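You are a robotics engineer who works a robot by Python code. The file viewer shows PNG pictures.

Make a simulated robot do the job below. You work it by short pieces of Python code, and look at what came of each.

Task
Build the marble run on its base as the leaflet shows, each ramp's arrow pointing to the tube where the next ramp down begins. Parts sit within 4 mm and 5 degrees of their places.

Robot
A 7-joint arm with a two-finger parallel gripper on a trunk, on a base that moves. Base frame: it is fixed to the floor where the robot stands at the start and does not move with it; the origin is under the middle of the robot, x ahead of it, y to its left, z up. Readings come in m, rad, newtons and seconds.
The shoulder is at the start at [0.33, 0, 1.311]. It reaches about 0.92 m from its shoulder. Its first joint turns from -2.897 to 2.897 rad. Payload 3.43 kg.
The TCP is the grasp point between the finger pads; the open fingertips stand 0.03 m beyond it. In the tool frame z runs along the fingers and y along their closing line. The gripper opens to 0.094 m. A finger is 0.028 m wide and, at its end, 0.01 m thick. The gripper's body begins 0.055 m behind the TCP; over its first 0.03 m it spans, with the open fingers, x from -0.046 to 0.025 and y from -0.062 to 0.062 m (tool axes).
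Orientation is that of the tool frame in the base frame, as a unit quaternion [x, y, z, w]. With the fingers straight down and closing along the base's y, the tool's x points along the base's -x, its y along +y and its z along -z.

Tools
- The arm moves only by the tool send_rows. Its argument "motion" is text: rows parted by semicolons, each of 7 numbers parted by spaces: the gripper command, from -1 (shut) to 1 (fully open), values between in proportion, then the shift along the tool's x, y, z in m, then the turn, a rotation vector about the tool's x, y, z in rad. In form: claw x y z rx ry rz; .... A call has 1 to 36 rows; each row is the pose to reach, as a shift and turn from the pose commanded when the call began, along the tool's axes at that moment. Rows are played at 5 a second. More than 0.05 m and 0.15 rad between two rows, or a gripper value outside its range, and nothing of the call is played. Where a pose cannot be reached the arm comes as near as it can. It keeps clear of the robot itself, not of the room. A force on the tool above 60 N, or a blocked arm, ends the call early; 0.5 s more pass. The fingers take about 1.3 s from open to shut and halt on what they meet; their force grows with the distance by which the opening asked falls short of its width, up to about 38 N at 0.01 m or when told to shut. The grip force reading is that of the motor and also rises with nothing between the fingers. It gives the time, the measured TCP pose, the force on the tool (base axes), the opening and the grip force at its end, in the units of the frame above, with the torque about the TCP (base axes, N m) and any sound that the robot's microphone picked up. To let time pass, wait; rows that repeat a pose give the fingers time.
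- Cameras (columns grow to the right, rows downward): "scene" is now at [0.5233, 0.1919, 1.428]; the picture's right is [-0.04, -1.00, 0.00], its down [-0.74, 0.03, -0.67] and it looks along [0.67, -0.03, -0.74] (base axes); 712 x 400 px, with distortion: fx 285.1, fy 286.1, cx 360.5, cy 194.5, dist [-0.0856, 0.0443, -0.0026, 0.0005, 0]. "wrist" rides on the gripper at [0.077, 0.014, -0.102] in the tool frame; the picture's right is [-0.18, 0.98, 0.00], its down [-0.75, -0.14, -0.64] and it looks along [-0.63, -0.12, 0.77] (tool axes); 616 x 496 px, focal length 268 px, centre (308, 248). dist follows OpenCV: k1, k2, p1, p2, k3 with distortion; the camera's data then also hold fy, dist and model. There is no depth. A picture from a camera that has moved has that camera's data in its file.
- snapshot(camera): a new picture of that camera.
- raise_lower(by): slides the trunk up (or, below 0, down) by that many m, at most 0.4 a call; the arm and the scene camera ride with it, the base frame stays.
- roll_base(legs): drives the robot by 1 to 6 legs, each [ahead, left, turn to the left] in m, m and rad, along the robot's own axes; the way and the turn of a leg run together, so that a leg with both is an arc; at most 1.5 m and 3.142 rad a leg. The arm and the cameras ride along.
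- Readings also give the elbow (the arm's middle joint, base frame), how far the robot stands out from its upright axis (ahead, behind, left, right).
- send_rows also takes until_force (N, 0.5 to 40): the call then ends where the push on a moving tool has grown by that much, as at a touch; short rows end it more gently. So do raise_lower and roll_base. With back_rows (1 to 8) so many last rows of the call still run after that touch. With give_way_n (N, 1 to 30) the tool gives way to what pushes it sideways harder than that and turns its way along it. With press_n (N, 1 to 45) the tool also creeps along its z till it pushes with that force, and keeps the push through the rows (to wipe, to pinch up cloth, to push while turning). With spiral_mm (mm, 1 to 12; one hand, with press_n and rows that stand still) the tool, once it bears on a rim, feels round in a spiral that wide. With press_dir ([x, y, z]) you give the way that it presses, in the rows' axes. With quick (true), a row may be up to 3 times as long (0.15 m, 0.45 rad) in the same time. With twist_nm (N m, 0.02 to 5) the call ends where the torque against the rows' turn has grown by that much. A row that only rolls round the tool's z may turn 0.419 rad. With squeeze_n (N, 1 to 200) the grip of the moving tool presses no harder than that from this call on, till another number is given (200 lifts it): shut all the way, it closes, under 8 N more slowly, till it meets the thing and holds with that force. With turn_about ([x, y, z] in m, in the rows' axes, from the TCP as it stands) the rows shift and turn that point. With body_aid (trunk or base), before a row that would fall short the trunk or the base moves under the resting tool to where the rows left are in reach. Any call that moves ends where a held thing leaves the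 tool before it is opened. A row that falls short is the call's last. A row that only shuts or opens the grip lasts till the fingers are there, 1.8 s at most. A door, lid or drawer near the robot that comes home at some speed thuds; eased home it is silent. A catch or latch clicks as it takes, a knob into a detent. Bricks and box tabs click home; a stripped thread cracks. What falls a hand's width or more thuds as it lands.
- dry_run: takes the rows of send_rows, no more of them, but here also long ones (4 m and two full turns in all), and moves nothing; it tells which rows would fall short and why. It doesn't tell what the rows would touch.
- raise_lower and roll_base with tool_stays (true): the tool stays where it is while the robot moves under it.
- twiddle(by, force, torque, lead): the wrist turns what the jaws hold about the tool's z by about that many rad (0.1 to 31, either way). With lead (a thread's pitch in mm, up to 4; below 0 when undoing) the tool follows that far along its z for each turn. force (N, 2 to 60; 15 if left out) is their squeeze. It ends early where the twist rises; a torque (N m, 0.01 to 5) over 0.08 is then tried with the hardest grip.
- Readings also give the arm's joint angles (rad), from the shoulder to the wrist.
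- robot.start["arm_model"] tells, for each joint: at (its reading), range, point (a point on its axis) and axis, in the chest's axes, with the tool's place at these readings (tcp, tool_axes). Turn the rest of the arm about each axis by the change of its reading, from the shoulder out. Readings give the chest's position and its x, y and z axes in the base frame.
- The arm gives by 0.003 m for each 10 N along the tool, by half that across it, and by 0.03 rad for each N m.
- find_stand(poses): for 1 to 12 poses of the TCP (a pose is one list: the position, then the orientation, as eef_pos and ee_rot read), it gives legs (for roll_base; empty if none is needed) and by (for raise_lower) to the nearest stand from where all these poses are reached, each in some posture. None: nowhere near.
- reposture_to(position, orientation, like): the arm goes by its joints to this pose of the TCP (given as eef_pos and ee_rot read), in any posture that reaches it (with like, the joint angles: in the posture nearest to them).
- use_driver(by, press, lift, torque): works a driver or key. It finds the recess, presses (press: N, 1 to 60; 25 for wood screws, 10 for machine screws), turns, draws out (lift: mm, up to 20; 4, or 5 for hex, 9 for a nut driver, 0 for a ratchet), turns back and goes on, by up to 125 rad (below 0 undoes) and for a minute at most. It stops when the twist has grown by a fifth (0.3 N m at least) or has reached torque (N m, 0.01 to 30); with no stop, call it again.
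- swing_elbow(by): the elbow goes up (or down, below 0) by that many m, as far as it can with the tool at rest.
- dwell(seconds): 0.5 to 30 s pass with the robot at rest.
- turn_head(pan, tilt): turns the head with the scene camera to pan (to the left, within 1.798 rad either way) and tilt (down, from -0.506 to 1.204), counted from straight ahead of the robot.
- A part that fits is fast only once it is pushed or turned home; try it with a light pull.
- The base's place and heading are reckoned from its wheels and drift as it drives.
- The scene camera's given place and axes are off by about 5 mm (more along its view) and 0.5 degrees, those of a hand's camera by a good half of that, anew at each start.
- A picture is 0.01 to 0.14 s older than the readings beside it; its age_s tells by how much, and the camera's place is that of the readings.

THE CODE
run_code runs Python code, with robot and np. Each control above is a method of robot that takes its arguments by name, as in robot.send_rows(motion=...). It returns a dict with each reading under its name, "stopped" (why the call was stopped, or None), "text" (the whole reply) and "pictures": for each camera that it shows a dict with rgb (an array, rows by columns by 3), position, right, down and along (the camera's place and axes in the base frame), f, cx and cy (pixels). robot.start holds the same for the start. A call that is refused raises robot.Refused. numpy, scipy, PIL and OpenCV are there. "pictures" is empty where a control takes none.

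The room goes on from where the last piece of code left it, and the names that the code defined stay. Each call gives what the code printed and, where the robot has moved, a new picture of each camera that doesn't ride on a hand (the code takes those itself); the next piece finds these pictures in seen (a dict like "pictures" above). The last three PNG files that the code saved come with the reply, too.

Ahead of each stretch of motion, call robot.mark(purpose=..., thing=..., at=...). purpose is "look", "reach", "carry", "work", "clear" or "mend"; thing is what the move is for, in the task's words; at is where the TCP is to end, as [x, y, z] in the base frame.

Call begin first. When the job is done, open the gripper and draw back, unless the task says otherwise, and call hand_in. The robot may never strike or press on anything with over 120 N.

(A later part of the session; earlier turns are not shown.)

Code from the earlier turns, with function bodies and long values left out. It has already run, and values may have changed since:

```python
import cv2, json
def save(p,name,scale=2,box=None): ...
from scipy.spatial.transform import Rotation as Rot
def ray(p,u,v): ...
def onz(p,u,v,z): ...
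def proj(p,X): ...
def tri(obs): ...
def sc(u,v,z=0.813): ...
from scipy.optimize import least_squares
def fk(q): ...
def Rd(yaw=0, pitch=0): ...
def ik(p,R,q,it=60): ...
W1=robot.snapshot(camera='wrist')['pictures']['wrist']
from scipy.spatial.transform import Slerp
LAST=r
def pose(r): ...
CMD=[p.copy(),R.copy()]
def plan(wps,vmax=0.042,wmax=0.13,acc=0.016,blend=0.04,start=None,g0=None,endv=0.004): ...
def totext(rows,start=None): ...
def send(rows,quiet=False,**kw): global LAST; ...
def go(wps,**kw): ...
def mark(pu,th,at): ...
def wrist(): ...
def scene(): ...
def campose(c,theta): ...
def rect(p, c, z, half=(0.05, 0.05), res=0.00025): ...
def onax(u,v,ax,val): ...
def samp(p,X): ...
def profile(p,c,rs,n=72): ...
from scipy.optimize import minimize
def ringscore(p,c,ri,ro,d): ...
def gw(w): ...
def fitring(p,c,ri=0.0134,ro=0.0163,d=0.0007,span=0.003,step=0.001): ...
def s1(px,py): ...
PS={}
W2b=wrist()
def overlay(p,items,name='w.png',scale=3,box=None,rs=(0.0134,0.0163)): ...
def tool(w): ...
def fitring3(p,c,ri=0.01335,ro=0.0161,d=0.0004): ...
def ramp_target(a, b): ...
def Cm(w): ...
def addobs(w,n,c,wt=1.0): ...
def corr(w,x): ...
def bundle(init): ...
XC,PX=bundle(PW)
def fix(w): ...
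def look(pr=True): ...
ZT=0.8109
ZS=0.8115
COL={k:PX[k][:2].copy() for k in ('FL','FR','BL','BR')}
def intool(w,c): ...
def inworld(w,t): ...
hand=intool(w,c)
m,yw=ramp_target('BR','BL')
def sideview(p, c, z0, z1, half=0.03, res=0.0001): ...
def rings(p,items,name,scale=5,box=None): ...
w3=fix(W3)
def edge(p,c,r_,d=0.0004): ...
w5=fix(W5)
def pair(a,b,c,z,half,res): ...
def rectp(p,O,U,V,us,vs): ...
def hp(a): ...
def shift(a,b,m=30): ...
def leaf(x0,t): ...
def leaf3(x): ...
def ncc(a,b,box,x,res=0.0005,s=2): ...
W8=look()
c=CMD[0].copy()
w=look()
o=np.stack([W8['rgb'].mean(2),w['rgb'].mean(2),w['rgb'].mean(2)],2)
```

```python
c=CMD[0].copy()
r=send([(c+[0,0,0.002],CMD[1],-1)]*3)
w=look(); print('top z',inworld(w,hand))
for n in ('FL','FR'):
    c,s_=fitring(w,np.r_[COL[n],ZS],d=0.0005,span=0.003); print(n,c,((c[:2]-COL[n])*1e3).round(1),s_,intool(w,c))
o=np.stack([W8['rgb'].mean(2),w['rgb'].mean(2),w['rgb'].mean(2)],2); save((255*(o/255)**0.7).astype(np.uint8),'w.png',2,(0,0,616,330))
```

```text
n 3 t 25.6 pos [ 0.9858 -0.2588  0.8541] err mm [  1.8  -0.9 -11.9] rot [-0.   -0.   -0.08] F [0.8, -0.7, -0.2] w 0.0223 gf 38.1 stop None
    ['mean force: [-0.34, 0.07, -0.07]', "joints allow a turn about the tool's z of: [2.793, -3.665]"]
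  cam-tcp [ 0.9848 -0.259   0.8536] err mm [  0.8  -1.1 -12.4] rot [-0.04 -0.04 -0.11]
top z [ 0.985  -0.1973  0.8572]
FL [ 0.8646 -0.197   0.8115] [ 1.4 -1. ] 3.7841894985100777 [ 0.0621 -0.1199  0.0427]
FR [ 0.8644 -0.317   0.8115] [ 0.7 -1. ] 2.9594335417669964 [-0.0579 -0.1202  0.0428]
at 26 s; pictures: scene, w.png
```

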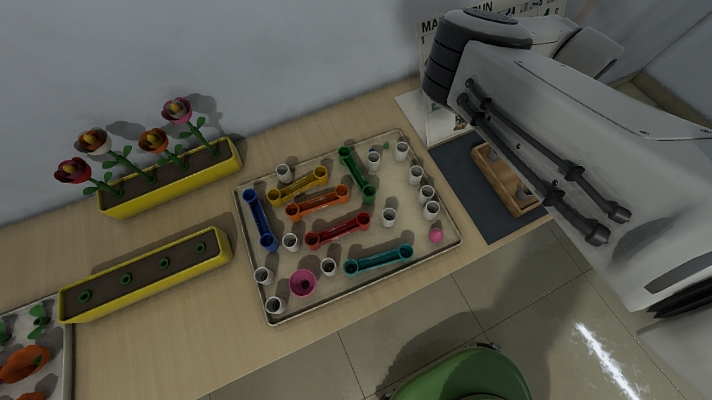

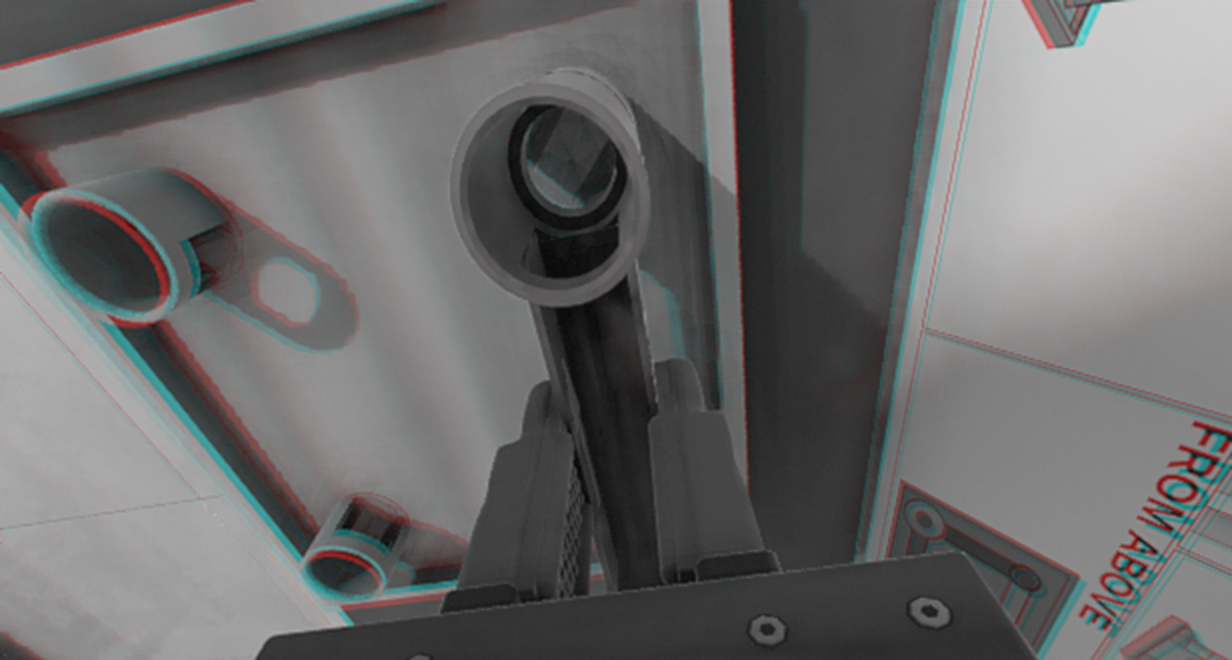

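```python
CMD[0]=np.r_[0.9840,-0.2580,0.8532]; CMD[1]=Rd(yw)
c=CMD[0].copy()
mark('carry','purple ramp',c-[0,0,0.003])
r=send([(c-[0,0,0.002],CMD[1],-1)]+[(c-[0,0,0.004],CMD[1],-1)]*3)
w=look()
o=np.abs(W8['rgb'].astype(float)-w['rgb']).mean(); print('diff to home picture',o)
for w_ in (W8,w): print(proj(w_,fitring(w_,np.r_[COL['FL'],ZS],d=0.0005,span=0.003)[0]))
# all parts in the calibrated frame
dS=np.mean([PX[n]-PS[n] for n in PX if n in PS],0); print(dS)
PART={n:(PX[n].copy() if n in PX else PS[n]+dS) for n in PS}
w1=fix(W1)
for n in ('T2','T4','greenA'): PART[n]=fitring(w1,np.r_[PART[n][:2],ZT],span=0.003)[0]
for n in PART: PART[n][2]=ZT
GONE={'purpleA','purpleB'}
def obstacles(excl):
    O=[(PART[n][:2],0.0162) for n in PART if n not in GONE and n not in excl]
    for k in ('blue','teal','green','yellow','orange','red'):
        if k+'A' not in GONE and k+'A' not in excl:
            O+=[(PART[k+'A'][:2]*(1-t)+PART[k+'B'][:2]*t,0.012) for t in np.linspace(0.1,0.9,17)]
    if 'funnel' not in GONE and 'funnel' not in excl: O.append((np.array([0.900,0.354]),0.028))
    if 'cone' not in GONE and 'cone' not in excl: O.append((np.array([0.872,0.05]),0.017))
    return O
def clearance(c,yaw,wd,excl):
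    R=Rd(yaw)[:2,:2]; best=1
    for o,r_ in obstacles(excl):
        t=R.T@(o-np.array(c[:2])); dx=max(abs(t[0])-0.014,0); ay=abs(t[1]); dy=max(wd/2-ay,ay-wd/2-0.016,0)
        best=min(best,np.hypot(dx,dy)-r_)
    return best
for n in ['T%d'%i for i in range(1,12)]:
    print(n,PART[n][:2],[(y,round(clearance(PART[n],y,0.044,{n})*1e3)) for y in range(-90,91,15)])
```

```text
n 4 t 26.5 pos [ 0.9846 -0.2577  0.8505] err mm [0.6 0.3 1.3] rot [-0.    0.32 -0.22] F [1.2, 1.5, -0.2] w 0.0223 gf 38.0 stop None
    ['mean force: [0.5, 0.94, 0.17]', "joints allow a turn about the tool's z of: [2.793, -3.665]"]
  cam-tcp [ 0.9831 -0.2576  0.8487] err mm [-0.9  0.4 -0.5] rot [ 0.08  0.17 -0.23]
diff to home picture 3.9281721302890658
[[ 48.85   132.1902]]
[[ 50.1117 132.1056]]
[-0.005   0.0026 -0.0011]
T1 [1.1611 0.3049] [(-90, 0), (-75, -1), (-60, -1), (-45, 1), (-30, 6), (-15, 13), (0, 22), (15, 15), (30, 10), (45, 4), (60, 0), (75, -1), (90, 0)]
T2 [1.0977 0.0928] [(-90, 25), (-75, 20), (-60, 13), (-45, 7), (-30, 3), (-15, 2), (0, 3), (15, 2), (30, 2), (45, 4), (60, 9), (75, 16), (90, 25)]
T3 [1.0928 0.015 ] [(-90, 19), (-75, 17), (-60, 19), (-45, 26), (-30, 22), (-15, 22), (0, 24), (15, 21), (30, 23), (45, 23), (60, 18), (75, 18), (90, 19)]
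T4 [1.0191 0.018 ] [(-90, 1), (-75, -1), (-60, 3), (-45, 12), (-30, 20), (-15, 26), (0, 29), (15, 23), (30, 16), (45, 7), (60, 0), (75, 0), (90, 1)]
T5 [0.9635 0.0214] [(-90, -15), (-75, -11), (-60, -3), (-45, 4), (-30, 10), (-15, 17), (0, 12), (15, 5), (30, -1), (45, -9), (60, -16), (75, -14), (90, -15)]
T6 [0.9245 0.0304] [(-90, -15), (-75, -11), (-60, -3), (-45, 4), (-30, 10), (-15, 17), (0, 12), (15, 5), (30, -1), (45, -9), (60, -16), (75, -14), (90, -15)]
T7 [0.9513 0.1263] [(-90, 17), (-75, 18), (-60, 10), (-45, 3), (-30, 2), (-15, 4), (0, 2), (15, 4), (30, 12), (45, 21), (60, 22), (75, 16), (90, 17)]
T8 [0.9902 0.347 ] [(-90, 14), (-75, 7), (-60, -2), (-45, -8), (-30, -7), (-15, -7), (0, -9), (15, -2), (30, 7), (45, 13), (60, 17), (75, 16), (90, 14)]
T9 [0.9464 0.4254] [(-90, 12), (-75, 10), (-60, 10), (-45, 16), (-30, 19), (-15, 17), (0, 19), (15, 25), (30, 18), (45, 17), (60, 12), (75, 9), (90, 12)]
T10 [0.8806 0.4223] [(-90, 12), (-75, 10), (-60, 10), (-45, 16), (-30, 11), (-15, 4), (0, 3), (15, 5), (30, 3), (45, 4), (60, 10), (75, 9), (90, 12)]
T11 [0.9064 0.293 ] [(-90, 11), (-75, 4), (-60, -5), (-45, -10), (-30, -8), (-15, -9), (0, -8), (15, -5), (30, -7), (45, -2), (60, 8), (75, 11), (90, 11)]
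at 27 s; pictures: scene
```

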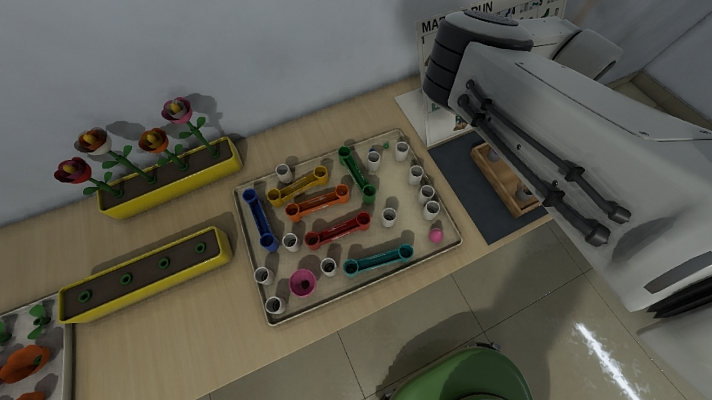

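```python
PITCH=0.042
def errs(w):
    return 0.5*(w['err']+(np.array(LAST['eef_pos'])-CMD[0]))
def release(wd,th):
    mark('clear',th,CMD[0]+[0,0,0.06])
    return send([(CMD[0],CMD[1],gw(wd))])
release(0.044,'purple ramp')
t=PART['T6']; g=np.r_[t[:2],ZT+0.002]
mark('reach','tube',g)
p=CMD[0].copy(); G=gw(0.044)
r=go([(p+[0,0,0.075],CMD[1],G),(g+[0,0,0.10],Rd(-15),G),(g+[0,0,0.06],Rd(-15),G)],blend=[0.03,0.035])
w=look(); save(w,'w.png',2)
for n in ('T6','T5','T7','T4'):
    c,s_=fitring(w,PART[n],d=0.0005,span=0.003); print(n,c,((c-PART[n])*1e3).round(1),s_)
save(scene(),'s.png',6,(440,90,600,230))
```

```text
n 1 t 27.3 pos [ 0.9846 -0.258   0.8503] err mm [0.6 0.  1.1] rot [-0.    0.32 -0.22] F [-0.4, -0.2, 0.0] w 0.0442 gf 0.1 stop None
    ['mean force: [0.49, 0.55, 0.16]', "joints allow a turn about the tool's z of: [2.793, -3.665]"]
n 16 t 30.9 pos [0.9277 0.031  0.8731] err mm [3.2 0.6 0.2] rot [-0.2   0.26 -0.29] F [-0.5, 0.2, -0.2] w 0.0442 gf 0.1 stop None
    ["joints allow a turn about the tool's z of: [4.363, -2.618]"]
  cam-tcp [0.926  0.0292 0.8722] err mm [ 1.5 -1.2 -0.7] rot [-0.    0.31 -0.31]
T6 [0.924  0.0294 0.8109] [-0.5 -1.   0. ] 3.7859490120526615
T5 [0.963  0.0204 0.8109] [-0.6 -1.   0. ] 3.251260336917319
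T7 [0.9507 0.125  0.8109] [-0.7 -1.3  0. ] 3.9650467334171466
T4 [1.0186 0.0171 0.8109] [-0.6 -1.   0. ] 2.915463203835505
at 31 s; pictures: scene, w.png, s.png
```

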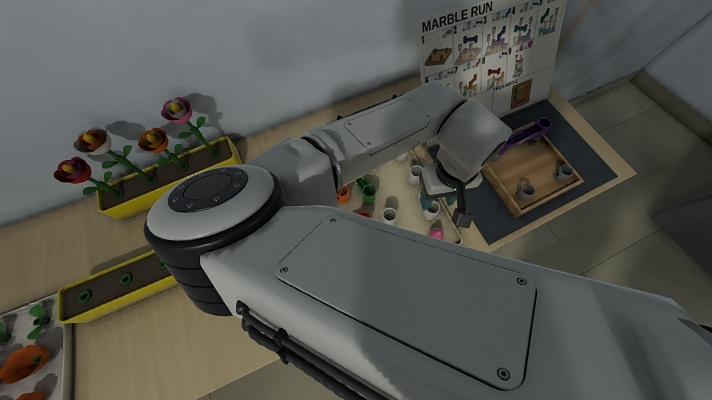

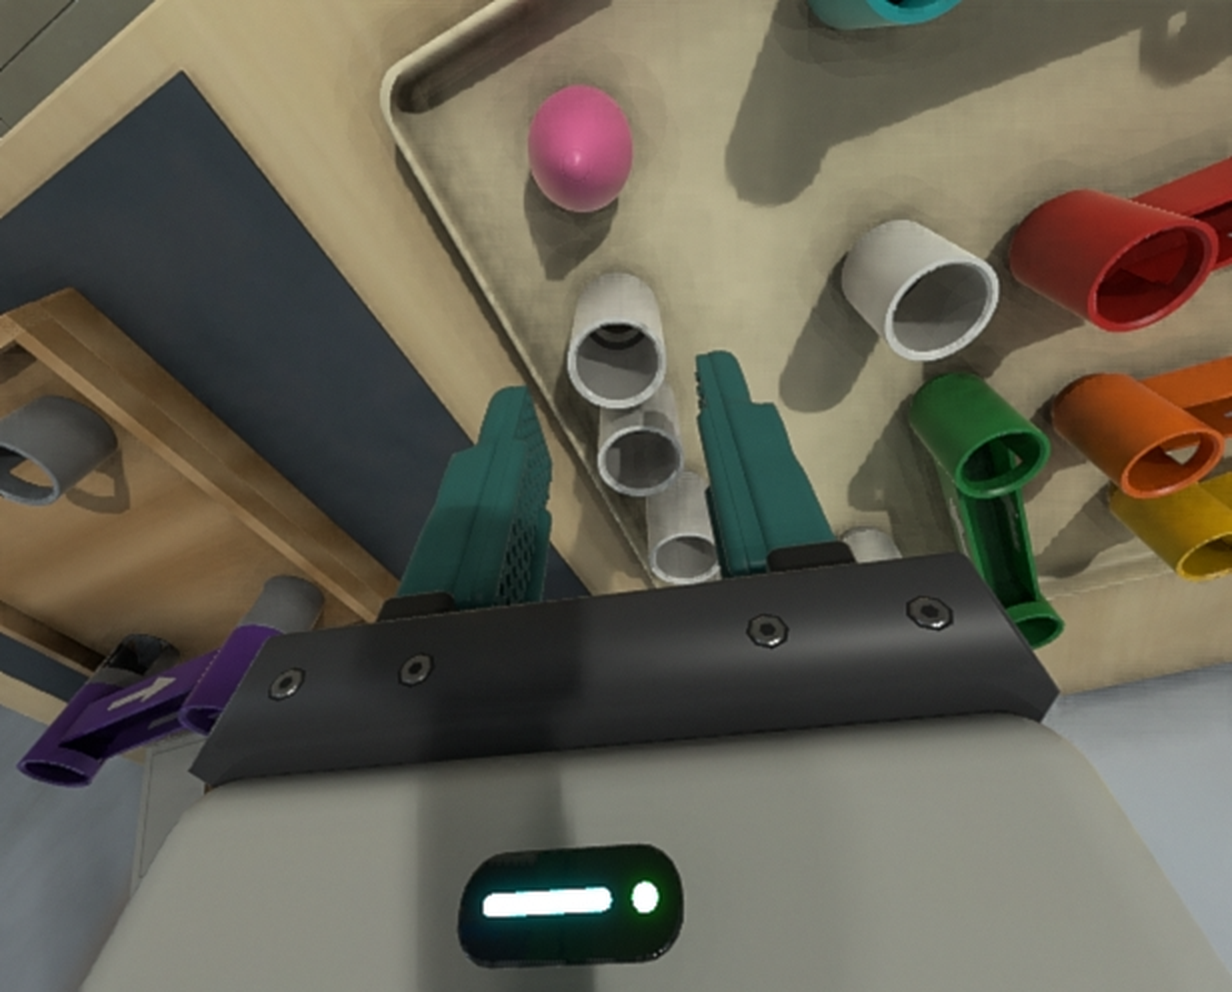

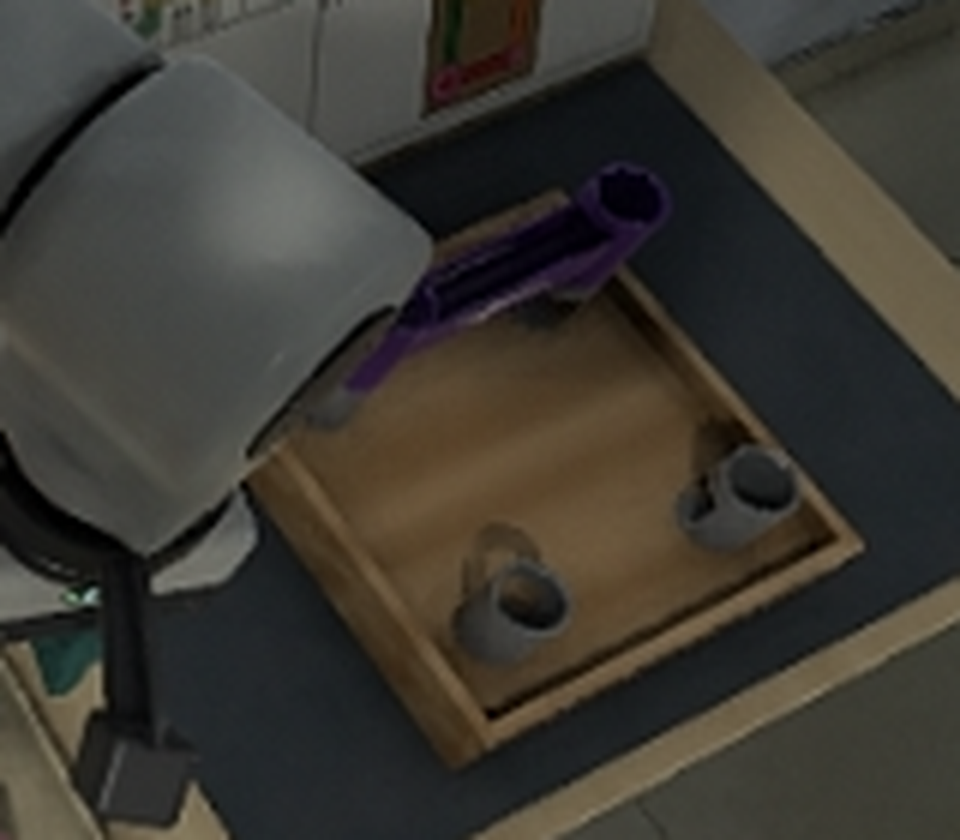

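```python
HIST=[]
def reanchor(w=None,pr=True):
    p,R=pose(LAST); ms=[(p,R)]+([w['T']] if w is not None else [])
    HIST.append([CMD[0].copy(),CMD[1].copy(),np.mean([m[0] for m in ms],0),Rot.from_matrix([m[1] for m in ms]).mean().as_matrix()])
    H=HIST[-12:]; c0=np.mean([h[0] for h in H],0)
    def res(x):
        Rg=Rot.from_rotvec(x[3:]).as_matrix()
        return np.concatenate([np.r_[(Rg@(h[0]-c0)+c0+x[:3]-h[2])/0.0008,Rot.from_matrix(Rg@h[1]@h[3].T).as_rotvec()/0.003] for h in H])
    x=least_squares(res,np.zeros(6),x_scale=0.001).x; Rg=Rot.from_rotvec(x[3:]).as_matrix()
    for h in HIST+[CMD]: h[0]=Rg@(h[0]-c0)+c0+x[:3]; h[1]=Rg@h[1]
    if w is not None:
        w['err']=w['T'][0]-CMD[0]; w['rerr']=Rot.from_matrix(w['T'][1]@CMD[1].T).as_rotvec()
    if pr: print('  anchor mm',(x[:3]*1e3).round(1),'deg',np.degrees(x[3:]).round(2),'left',((HIST[-1][2]-CMD[0])*1e3).round(1),np.degrees(Rot.from_matrix(HIST[-1][3]@CMD[1].T).as_rotvec()).round(2))
HIST.append([np.r_[0.9840,-0.2580,0.8492],Rd(yw),np.array([0.9838,-0.2577,0.8500]),Rot.from_rotvec(np.radians([0.04,0.24,-0.22])).as_matrix()@Rd(yw)])
reanchor(w)
def circ(c,r_,n=24):
    a=np.arange(n)*2*np.pi/n; return np.array(c)+r_*np.stack([np.cos(a),np.sin(a),0*a],1)
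def occl(w,held=None,wd=None,extra=()):
    wd=LAST['width'] if wd is None else wd
    M=np.zeros((496,616),np.uint8); p,R=w['T']
    def hull(P,tool=True):
        P=np.array(P); X=p+P@R.T if tool else P
        if ((X-w['position'])@w['along']).min()<0.01: return
        cv2.fillConvexPoly(M,cv2.convexHull(np.clip(proj(w,X),-3000,3000).round().astype(np.int32)),1)
    for s in (1,-1):
        hull([(x,s*(wd/2+y),z) for x in (-0.0145,0.0145) for y in (0,0.0105) for z in (-0.05,0.03)])
        hull([(x,s*(wd/2+y),z) for x in (-0.0145,0.0145) for y in (0,0.017) for z in (-0.05,0.006)])
    cv2.fillConvexPoly(M,np.array([[135,316],[482,274],[530,345],[616,495],[40,495],[95,385]]),1)
    for c,r_,z0,z1 in (held or []): hull(np.vstack([circ([c[0],c[1],z0],r_),circ([c[0],c[1],z1],r_)]))
    for c,r_,z0,z1 in extra: hull(np.vstack([circ([c[0],c[1],z0],r_),circ([c[0],c[1],z1],r_)]),False)
    M[:2]=1;M[:,:2]=1;M[:,-2:]=1
    return cv2.dilate(M,np.ones((5,5),np.uint8))
def fitm(p,c,M=None,ri=0.01335,ro=0.0161,d=0.0005,span=0.003,free_z=False,n=72):
    c=np.array(c,float); ok=np.ones(n,bool)
    if M is not None:
        for r_ in (ri,ro):
            uv=proj(p,circ(c,r_,n)).round().astype(int); ins=(uv[:,0]>=0)&(uv[:,0]<616)&(uv[:,1]>=0)&(uv[:,1]<496)
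            ok&=ins; ok[ins]&=M[uv[ins,1],uv[ins,0]]==0
    if ok.sum()<10: return c,0.,ok.mean()
    def sc_(c,d):
        P=profile(p,c,[ri-d,ri+d,ro-d,ro+d],n)[:,ok]
        return np.sqrt(np.linalg.norm(P[1]-P[0],axis=1)+0.1).mean()+np.sqrt(np.linalg.norm(P[3]-P[2],axis=1)+0.1).mean()
    g=np.arange(-span,span+1e-9,0.0007); _,a,b=max((sc_(c+[a,b,0],d*1.3),a,b) for a in g for b in g)
    k=3 if free_z else 2; x0=np.r_[a,b,0][:k]*1e3
    o=minimize(lambda x:-sc_(c+np.r_[x,0][:3]/1e3,d),x0,method='Nelder-Mead',options=dict(initial_simplex=x0+np.vstack([np.zeros(k),np.eye(k)*0.5]),xatol=0.02,fatol=1e-4))
    return c+np.r_[o.x,0][:3]/1e3,-o.fun,ok.mean()
def grasp(g,yaw,wd,th):
    mark('reach',th,g)
    rows=plan([(g,Rd(yaw),gw(wd))],g0=gw(wd),vmax=0.028,acc=0.01)
    return send(rows+[(g,Rd(yaw),-1.0)])
c,_,_=fitm(w,PART['T6']); g=CMD[0]+(c+[0,0,0.002]-w['T'][0]); g[2]=ZT+0.002; print(g)
r=grasp(g,-15,0.044,'tube'); GONE.add('T6')
w=look(); reanchor(w); W9=w
c,s_,v=fitm(w,inworld(w,[0,0,0.002]),occl(w),free_z=True); hand=intool(w,c); print(hand,s_,v)
overlay(w,[c],scale=4,box=(200,120,440,320))
```

```text
anchor mm [1.1 0.  0.3] deg [-0.08  0.26 -0.3 ] left [ 0.5 -0.5 -0.5] [-0.02  0.03  0.01]
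[0.9244 0.0307 0.8129]
n 6 t 33.3 pos [0.9253 0.0289 0.8142] err mm [ 0.9 -1.8  1.3] rot [0.37 0.18 0.3 ] F [0.4, 0.3, 0.3] w 0.0309 gf 38.3 stop None
    ["joints allow a turn about the tool's z of: [4.363, -2.967]"]
  cam-tcp [0.9251 0.0282 0.8135] err mm [ 0.7 -2.5  0.6] rot [0.36 0.1  0.2 ]
  anchor mm [ 0.3 -0.7  0.3] deg [0.1  0.04 0.06] left [ 0.6 -1.5  0.4] [0.27 0.1  0.19]
[ 0.0028  0.0004 -0.0016] 3.0364313376761096 0.5555555555555556
at 33 s; pictures: scene, w.png
```

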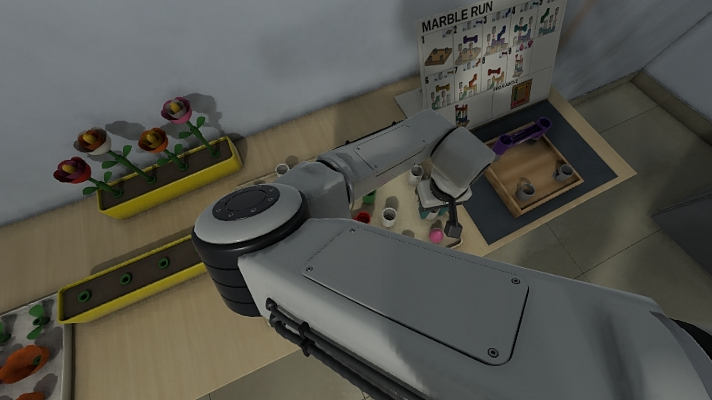

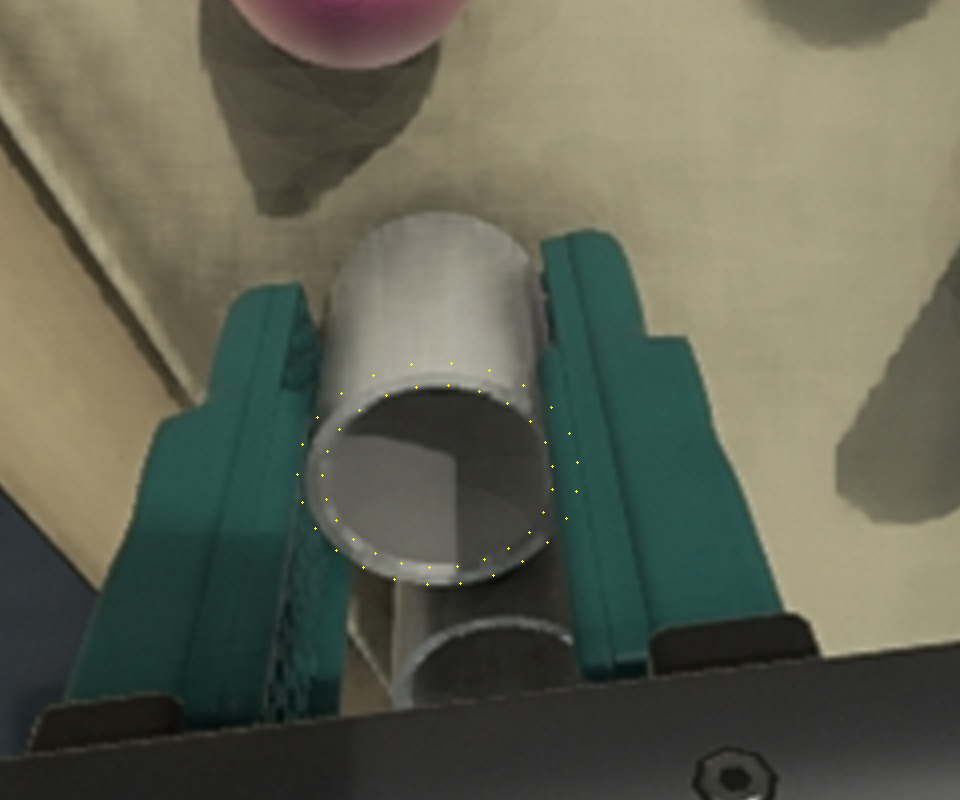

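```python
def arcs(w,c,r_,a0,a1,d,n=24,rotm=None):
    p,R=w['T']; a=np.radians(np.linspace(a0,a1,n)); D=np.stack([np.cos(a),np.sin(a),0*a],1)
    A=samp(w,p+(np.array(c)+(r_-d)*D)@R.T); B=samp(w,p+(np.array(c)+(r_+d)*D)@R.T)
    return np.linalg.norm(A-B,axis=1).mean()
def scanx(w,z,r_,a0,a1,xs=np.arange(-0.004,0.0041,0.0001),y=0):
    s=np.array([arcs(w,[x,y,z],r_,a0,a1,0.0004) for x in xs]); i=s.argmax(); return round(xs[i]*1e3,1),round(s[i],2)
for z in (0.0015,0.0025,0.0035):
    print(z,'near in',scanx(w,z,0.01335,-45,45),'far out',scanx(w,z,0.016,145,215),'far in',scanx(w,z,0.01335,145,215,np.arange(-0.002,0.0021,0.0001)),'bottom',scanx(w,z+0.042,0.016,-45,45))
c=inworld(w,[0.0003,0,0.0025]); cb=inworld(w,[0.0003,0,0.0445])
rings(w,[(c,0.016,(255,255,0)),(c,0.01335,(255,0,0)),(cb,0.016,(0,255,0))],'w.png',8,(255,160,365,280))
```

```text
0.0015 near in (np.float64(0.8), np.float64(5.84)) far out (np.float64(-0.5), np.float64(4.16)) far in (np.float64(0.5), np.float64(1.34)) bottom (np.float64(-0.2), np.float64(1.4))
0.0025 near in (np.float64(0.1), np.float64(5.85)) far out (np.float64(-1.5), np.float64(4.16)) far in (np.float64(-0.4), np.float64(1.33)) bottom (np.float64(-0.6), np.float64(1.4))
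0.0035 near in (np.float64(-0.5), np.float64(5.81)) far out (np.float64(-2.4), np.float64(4.12)) far in (np.float64(-1.4), np.float64(1.33)) bottom (np.float64(-1.1), np.float64(1.39))
at 33 s; pictures: w.png
```

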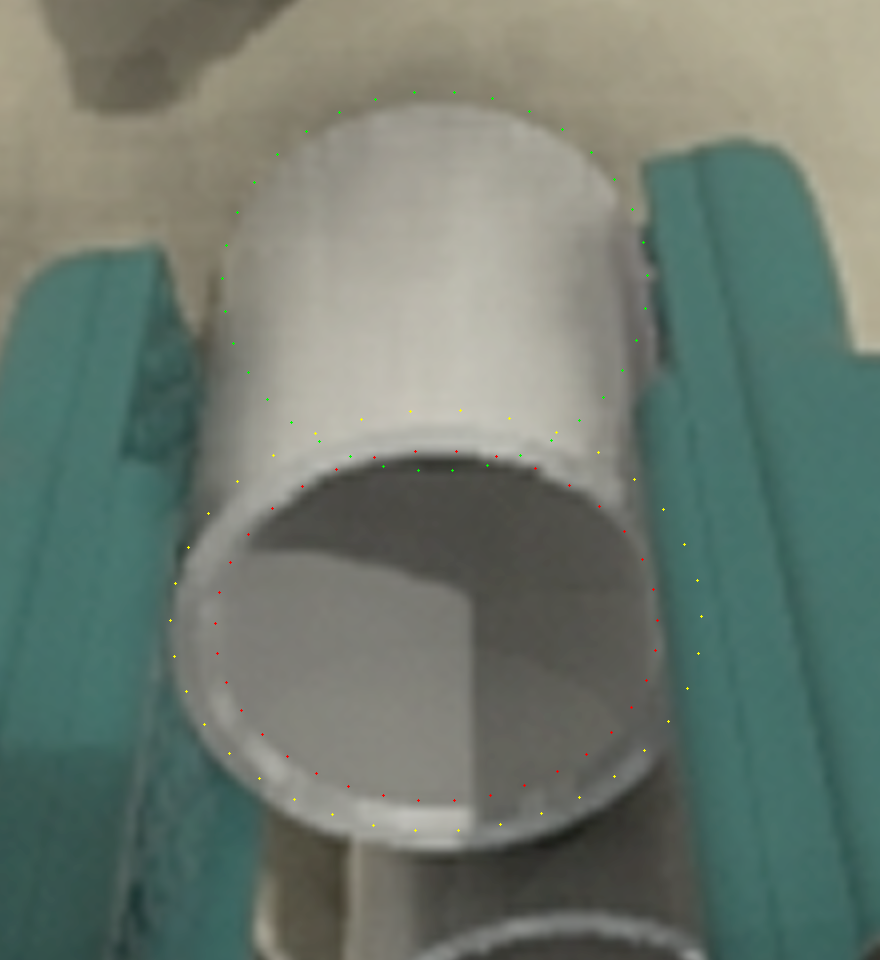

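```python
def hand_tube(w,z):
    a=scanx(w,z,0.0143,-45,45,np.arange(-0.005,0.0051,0.0001))[0]
    b=scanx(w,z,0.0164,145,215,a/1e3+np.arange(-0.0012,0.0013,0.0001))[0]
    c=scanx(w,z+PITCH,0.016,-45,45,a/1e3+np.arange(-0.0015,0.0016,0.0001))[0]
    print('  hand x',a,b,c,'z',round(z*1e3,1)); return np.array([np.median([a,b,c])/1e3,0,z])
LEV={'FL':0,'FR':0,'BL':1,'BR':1}
TOP={k:np.r_[COL[k],ZS+PITCH*LEV[k]] for k in COL}
def ztop(): return max(t[2] for t in TOP.values())
def zhand(w): return (w['T'][0][2]+LAST['eef_pos'][2]+2*CMD[0][2])/4
def carry(tgt,yaw,hz,th,below=0.05,h=0.035,zc=None):
    """tgt: seated TCP; hz: top of the part below the TCP"""
    mark('carry',th,tgt)
    hov=tgt+[0,0,0.008+h]; p=CMD[0].copy(); R=Rd(yaw)
    zc=max(hov[2]+0.02,(ztop() if zc is None else zc)+below+hz+0.025)
    z1=ZT+below+hz+0.045
    wps=[(np.r_[p[:2],z1],CMD[1],-1)]; bl=[0.03]
    if zc>z1+0.03:
        f=np.clip((p[1]+0.085)/(p[1]-hov[1]),0.1,0.8); q=p+(hov-p)*f
        wps.append((np.r_[q[:2],zc],Slerp([0,1],Rot.from_matrix([CMD[1],R]))(min(1,f+0.1)).as_matrix(),-1)); bl.append(0.06)
    wps+=[(np.r_[hov[:2],zc],R,-1),(hov,R,-1)]; bl.append(0.025)
    rows=plan(wps,blend=bl)
    return send(rows)
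hand=hand_tube(w,zhand(w)-ZT)
def seat(col,hand,yaw): return TOP[col]+[0,0,PITCH]-Rd(yaw)@hand
tg=seat('FR',hand,-15); print(tg)
r=carry(tg,-15,hand[2],'tube')
w=look(); reanchor(w); hand=hand_tube(w,hand[2])
M=occl(w,[(hand,0.0162,hand[2],hand[2]+PITCH),(hand,0.013,hand[2],hand[2]+0.05)])
F={}
for n in TOP:
    c,s_,v=fitm(w,TOP[n],M); F[n]=c; print(n,((c-TOP[n])*1e3).round(1),round(s_,2),round(v,2))
overlay(w,F.values(),scale=2.5,box=(0,0,616,330))
```

```text
hand x -1.0 -1.2 -0.7 z 2.7
[ 0.8627 -0.3157  0.8562]
n 14 t 36.6 pos [ 0.8633 -0.3153  0.8986] err mm [ 0.6  0.4 -0.6] rot [ 0.23 -0.03  0.18] F [-0.6, 0.3, -0.9] w 0.0309 gf 38.1 stop None
    ["joints allow a turn about the tool's z of: [4.538, -2.094]"]
  cam-tcp [ 0.8615 -0.3151  0.8986] err mm [-1.3  0.6 -0.6] rot [ 0.34 -0.06  0.24]
  anchor mm [-0.1  0.1 -0.2] deg [ 0.07 -0.02  0.02] left [-0.3  0.5 -0.2] [ 0.22 -0.02  0.18]
  hand x -1.1 -1.2 -0.5 z 2.7
FL [-1.6 -0.5  0. ] 3.88 1.0
FR [-1.9 -0.2  0. ] 3.04 0.58
BL [-2.2 -1.1  0. ] 2.98 1.0
BR [0. 0. 0.] 0.0 0.0
at 37 s; pictures: scene, w.png
```

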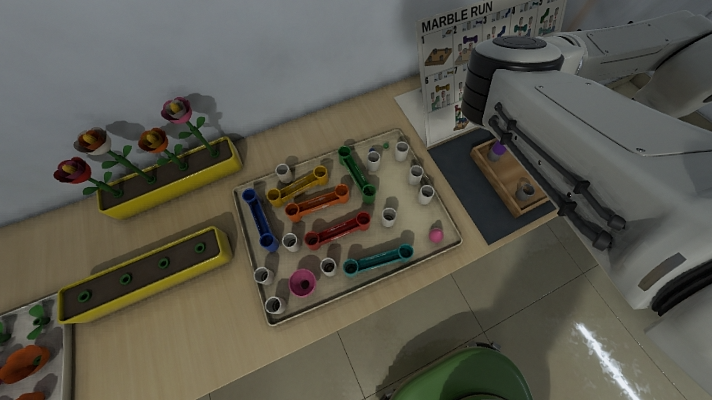

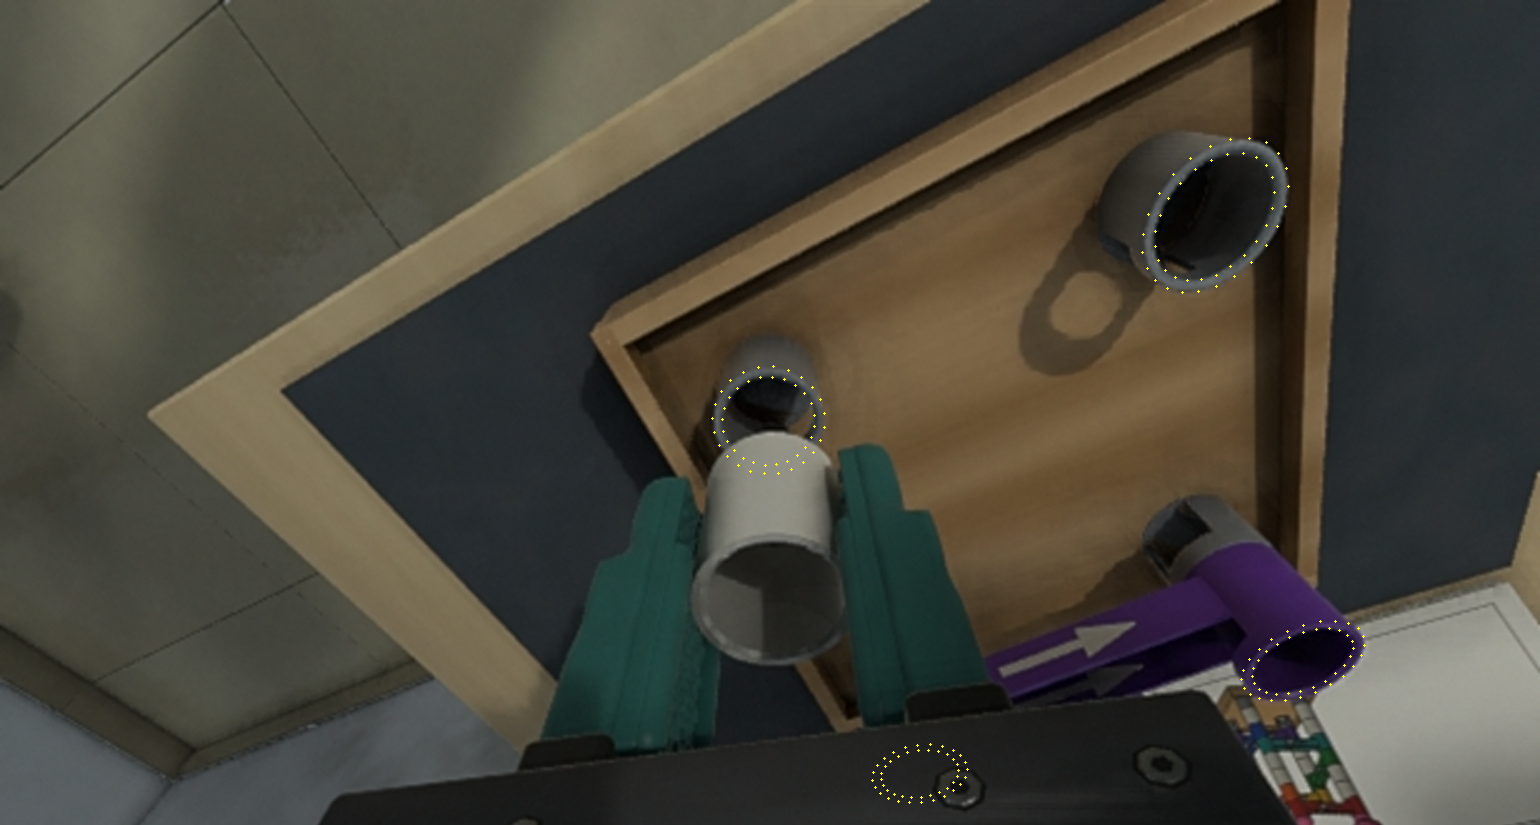

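```python
DZ=[-0.001]
def lower(xy,z,yaw,guard=9):
    R=Rd(yaw); z0=CMD[0][2]; zs=[]; cur=z0; 
    tail=[z+d for d in (0.0125,0.009,0.0062,0.004,0.0023,0.001,0.0,0.0)]
    n=max(1,int(np.ceil((z0-tail[0])/0.005))); zs=list(np.linspace(z0,tail[0],n+1)[1:])+tail[1:]
    c0=CMD[0][:2].copy()
    rows=[(np.r_[c0+(np.array(xy)-c0)*min(1,(i+1)/2),zz],R,-1) for i,zz in enumerate(zs)]
    r=send(rows,until_force=guard)
    if r['stopped']: CMD[0]=np.r_[xy,r['eef_pos'][2]]; CMD[1]=R
    return r
def foot(w,hand): return inworld(w,hand+[0,0,0.046])
d=F['FR']-foot(w,hand); print(d*1e3)
r=lower(CMD[0][:2]+d[:2],tg[2]+DZ[0],-15)
w=look(); print(inworld(w,hand)-TOP['FR']); hand_tube(w,hand[2]); save(w,'w.png',2,(0,0,616,330))
```

```text
[ -0.769   -1.096  -38.3572]
n 14 t 39.5 pos [ 0.8628 -0.3179  0.8567] err mm [ 0.9 -1.1  1.5] rot [ 0.2  -0.26  0.3 ] F [4.5, 0.4, 1.7] w 0.0309 gf 37.5 stop None
    ["joints allow a turn about the tool's z of: [4.538, -2.094]"]
  cam-tcp [ 0.863 -0.317  0.856] err mm [ 1.1 -0.3  0.8] rot [ 0.35 -0.25  0.23]
[ 0.0004 -0.0013  0.0418]
  hand x -1.1 -1.2 -0.6 z 2.7
at 40 s; pictures: scene, w.png
```

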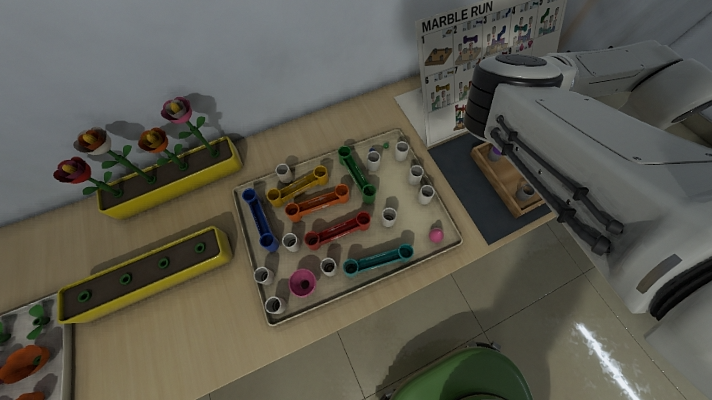

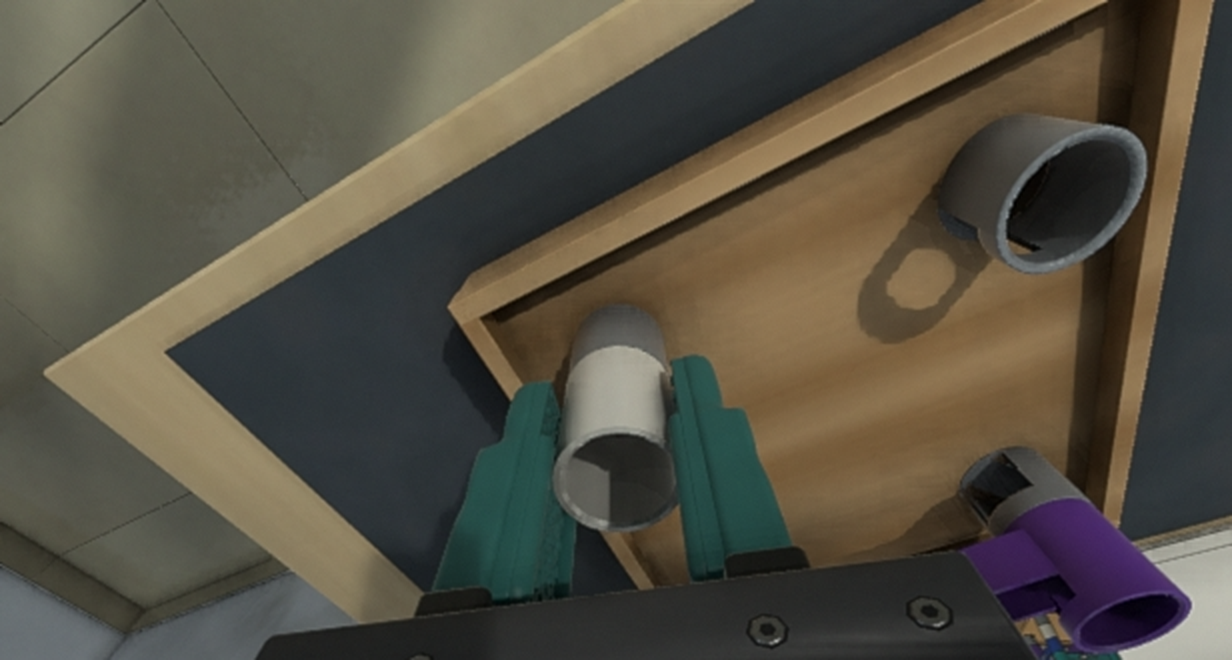

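```python
def fetch(g,yaw,wd,th,hover=0.06,stop=True):
    mark('reach',th,g)
    p=CMD[0].copy(); G=gw(wd); R=Rd(yaw)
    zc=max(p[2]+0.055,ztop()+0.05); zh=ZT+0.10
    wps=[(np.r_[p[:2],zc+0.012],CMD[1],G)]; bl=[0.028]
    if zc>zh+0.03:
        f=np.clip((-0.10-p[1])/(g[1]-p[1]),0.1,0.8); q=p+(g-p)*f
        wps.append((np.r_[q[:2],zc],Slerp([0,1],Rot.from_matrix([CMD[1],R]))(f).as_matrix(),G)); bl.append(0.05)
    wps.append((np.r_[g[:2],zh+(0.02 if zc>zh+0.03 else 0)],R,G)); bl.append(0.035)
    if stop: return send(plan(wps+[(np.r_[g[:2],ZT+hover],R,G)],blend=bl,g0=G))
    return send(plan(wps+[(g,R,G)],blend=bl,g0=G,acc=0.013,endv=0.003)+[(g,R,-1.0)])
def placed(*cols):
    for c in cols: LEV[c]+=1; TOP[c]=np.r_[COL[c],ZS+PITCH*LEV[c]]
release(0.044,'tube'); placed('FR')
t=PART['T5']; g=np.r_[t[:2],ZT+0.002]
r=fetch(g,-15,0.044,'tube',stop=False); GONE.add('T5')
w=look(); reanchor(w); hand=hand_tube(w,zhand(w)-ZT); save(w,'w.png',2,(0,0,616,330))
def edgeprof(p,c):
    d=np.array(p['position'][:2])-c[:2]; a0=np.arctan2(d[1],d[0]); rs=np.arange(0.0115,0.0181,0.0002); P=profile(p,c,rs); out=[]
    G=np.linalg.norm(P[3:]-P[:-3],axis=2); rm=(rs[3:]+rs[:-3])/2
    for k in (0,90,180,270):
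        m=np.cos(np.arange(72)*2*np.pi/72-a0-np.radians(k))>0.8; g=G[:,m].mean(1); i=rm<0.015
        out.append((round(rm[i][g[i].argmax()]*1e3,1),round(rm[~i][g[~i].argmax()]*1e3,1)))
    return np.array(out).tolist()
w2=fix(W2b)
for p_,n in ((w2,'T6'),(w2,'T7'),(w2,'purpleB'),(w3,'T7'),(w3,'purpleB'),(w1,'FL'),(w5,'FL')): print(n,edgeprof(p_,fitm(p_,PX[n])[0]))
```

```text
n 1 t 40.5 pos [ 0.8629 -0.3163  0.8555] err mm [1.  0.5 0.3] rot [-0.23  0.03  0.18] F [1.0, -0.5, 0.3] w 0.0439 gf 0.1 stop None
    ['mean force: [1.21, 0.1, 0.0]', "joints allow a turn about the tool's z of: [4.538, -2.094]"]
n 16 t 44.8 pos [0.9646 0.0244 0.8133] err mm [1.1 3.  0.4] rot [-0.1   0.13  0.3 ] F [-0.7, 0.7, 2.6] w 0.0312 gf 38.5 stop None
    ["joints allow a turn about the tool's z of: [4.189, -2.967]"]
  cam-tcp [0.964  0.0237 0.8136] err mm [0.5 2.3 0.7] rot [-0.09  0.08  0.17]
  anchor mm [0.2 0.5 0.1] deg [0.01 0.01 0.03] left [0.7 2.1 0.5] [-0.1   0.09  0.2 ]
  hand x -0.9 -0.8 -0.5 z 2.3
T6 [[13.4, 15.8], [14.4, 16.2], [13.2, 16.4], [13.4, 16.2]]
T7 [[13.2, 16.0], [13.4, 16.2], [13.2, 16.2], [14.4, 16.2]]
purpleB [[13.4, 16.0], [11.8, 16.0], [12.0, 16.2], [12.4, 16.0]]
T7 [[13.6, 15.8], [13.4, 16.2], [13.0, 16.6], [14.4, 16.2]]
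purpleB [[14.4, 16.0], [14.6, 16.0], [13.2, 16.2], [12.0, 16.2]]
FL [[13.2, 17.4], [12.8, 16.0], [12.8, 16.2], [13.0, 16.2]]
FL [[13.6, 15.8], [13.4, 16.2], [13.0, 16.4], [13.4, 16.0]]
at 45 s; pictures: scene, w.png
```

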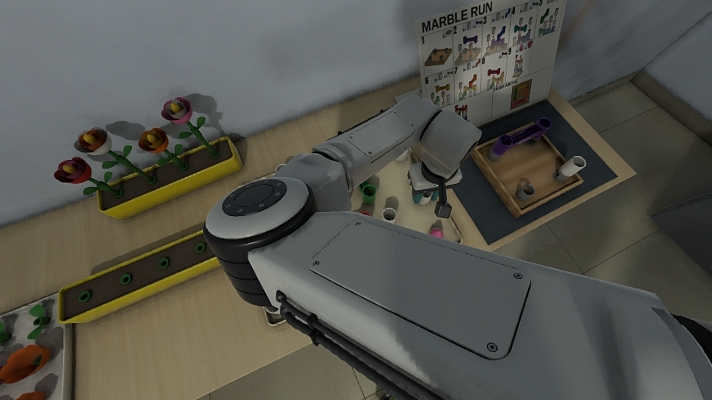

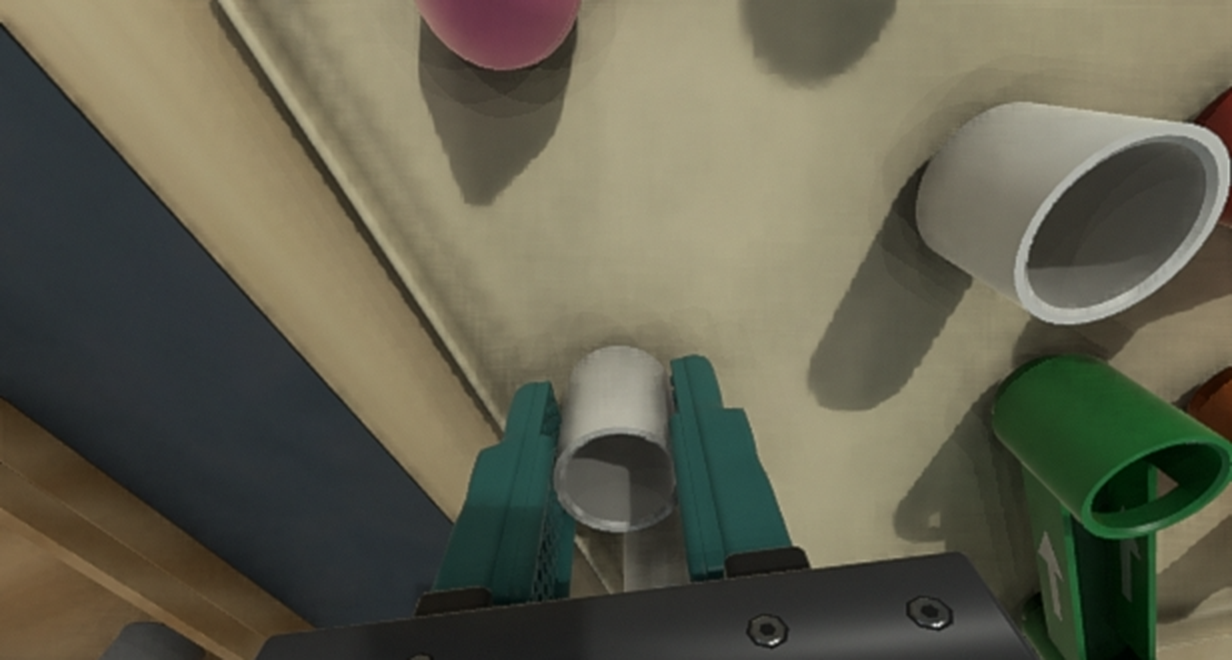

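```python
def survey(w,held,pr=True):
    M=occl(w,held); F={}
    for n in TOP:
        c,s_,v=fitm(w,TOP[n],M)
        if v>0.3: F[n]=(c,s_,v)
        if pr and v>0.3: print('   ',n,((c-TOP[n])*1e3).round(1),round(s_,2),round(v,2))
    return F
def put_tube(col,yaw,hand,th='tube'):
    tg=seat(col,hand,yaw)
    r=carry(tg,yaw,hand[2],th); assert not r['stopped'] and r['width']>0.028
    w=look(); reanchor(w); hand=hand_tube(w,hand[2])
    F=survey(w,[(hand,0.0162,hand[2],hand[2]+PITCH),(hand,0.013,hand[2],hand[2]+0.05)])
    overlay(w,[f[0] for f in F.values()],'a.png',scale=2,box=(0,0,616,330))
    tocam=w['position']-F[col][0]; tocam[2]=0; tocam/=np.linalg.norm(tocam)
    d=F[col][0]-0.0004*tocam-foot(w,hand); print('  shift',(d*1e3).round(1))
    assert np.linalg.norm(d[:2])<0.004 and F[col][1]>2.0
    r=lower(CMD[0][:2]+0.85*d[:2],tg[2]+DZ[0],yaw)
    w=look(); top=inworld(w,hand); dz=(top[2]+r['eef_pos'][2]-hand[2])/2-TOP[col][2]-PITCH
    print('  top off',((top-TOP[col])*1e3).round(1),'above home mm',round(dz*1e3,1)); hand_tube(w,hand[2]); save(w,'w.png',2,(0,0,616,330))
    return (not r['stopped']) and dz<0.002
ok=put_tube('FL',-15,hand); print(ok)
```

```text
n 11 t 47.4 pos [ 0.8619 -0.1961  0.8969] err mm [-0.6 -0.3 -1.9] rot [-0.23  0.03  0.18] F [0.4, 0.5, 0.8] w 0.0312 gf 38.0 stop None
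    ["joints allow a turn about the tool's z of: [4.712, -1.92]"]
  cam-tcp [ 0.8615 -0.1978  0.8949] err mm [-1.  -2.  -3.9] rot [-0.17 -0.01  0.17]
  anchor mm [-0.1 -0.2 -0.5] deg [ 0.   -0.03  0.02] left [-0.7 -0.9 -2.4] [-0.2   0.03  0.15]
  hand x -1.0 -0.4 -0.2 z 2.3
    FL [-0.6 -1.2  0. ] 3.32 0.56
    FR [-1.8  0.3  0. ] 3.6 1.0
  shift [  1.2   0.7 -35.1]
n 14 t 50.4 pos [ 0.863  -0.1961  0.8556] err mm [-0.4 -0.7  0.8] rot [-0.26 -0.2   0.18] F [3.2, -0.6, 0.6] w 0.0312 gf 37.8 stop None
    ["joints allow a turn about the tool's z of: [4.712, -2.269]"]
  cam-tcp [ 0.8624 -0.197   0.856 ] err mm [-0.9 -1.6  1.2] rot [-0.26 -0.2   0.24]
  top off [-0.4 -1.1 42.2] above home mm -0.0
  hand x -1.0 -0.6 -0.4 z 2.3
True
at 50 s; pictures: scene, a.png, w.png
```

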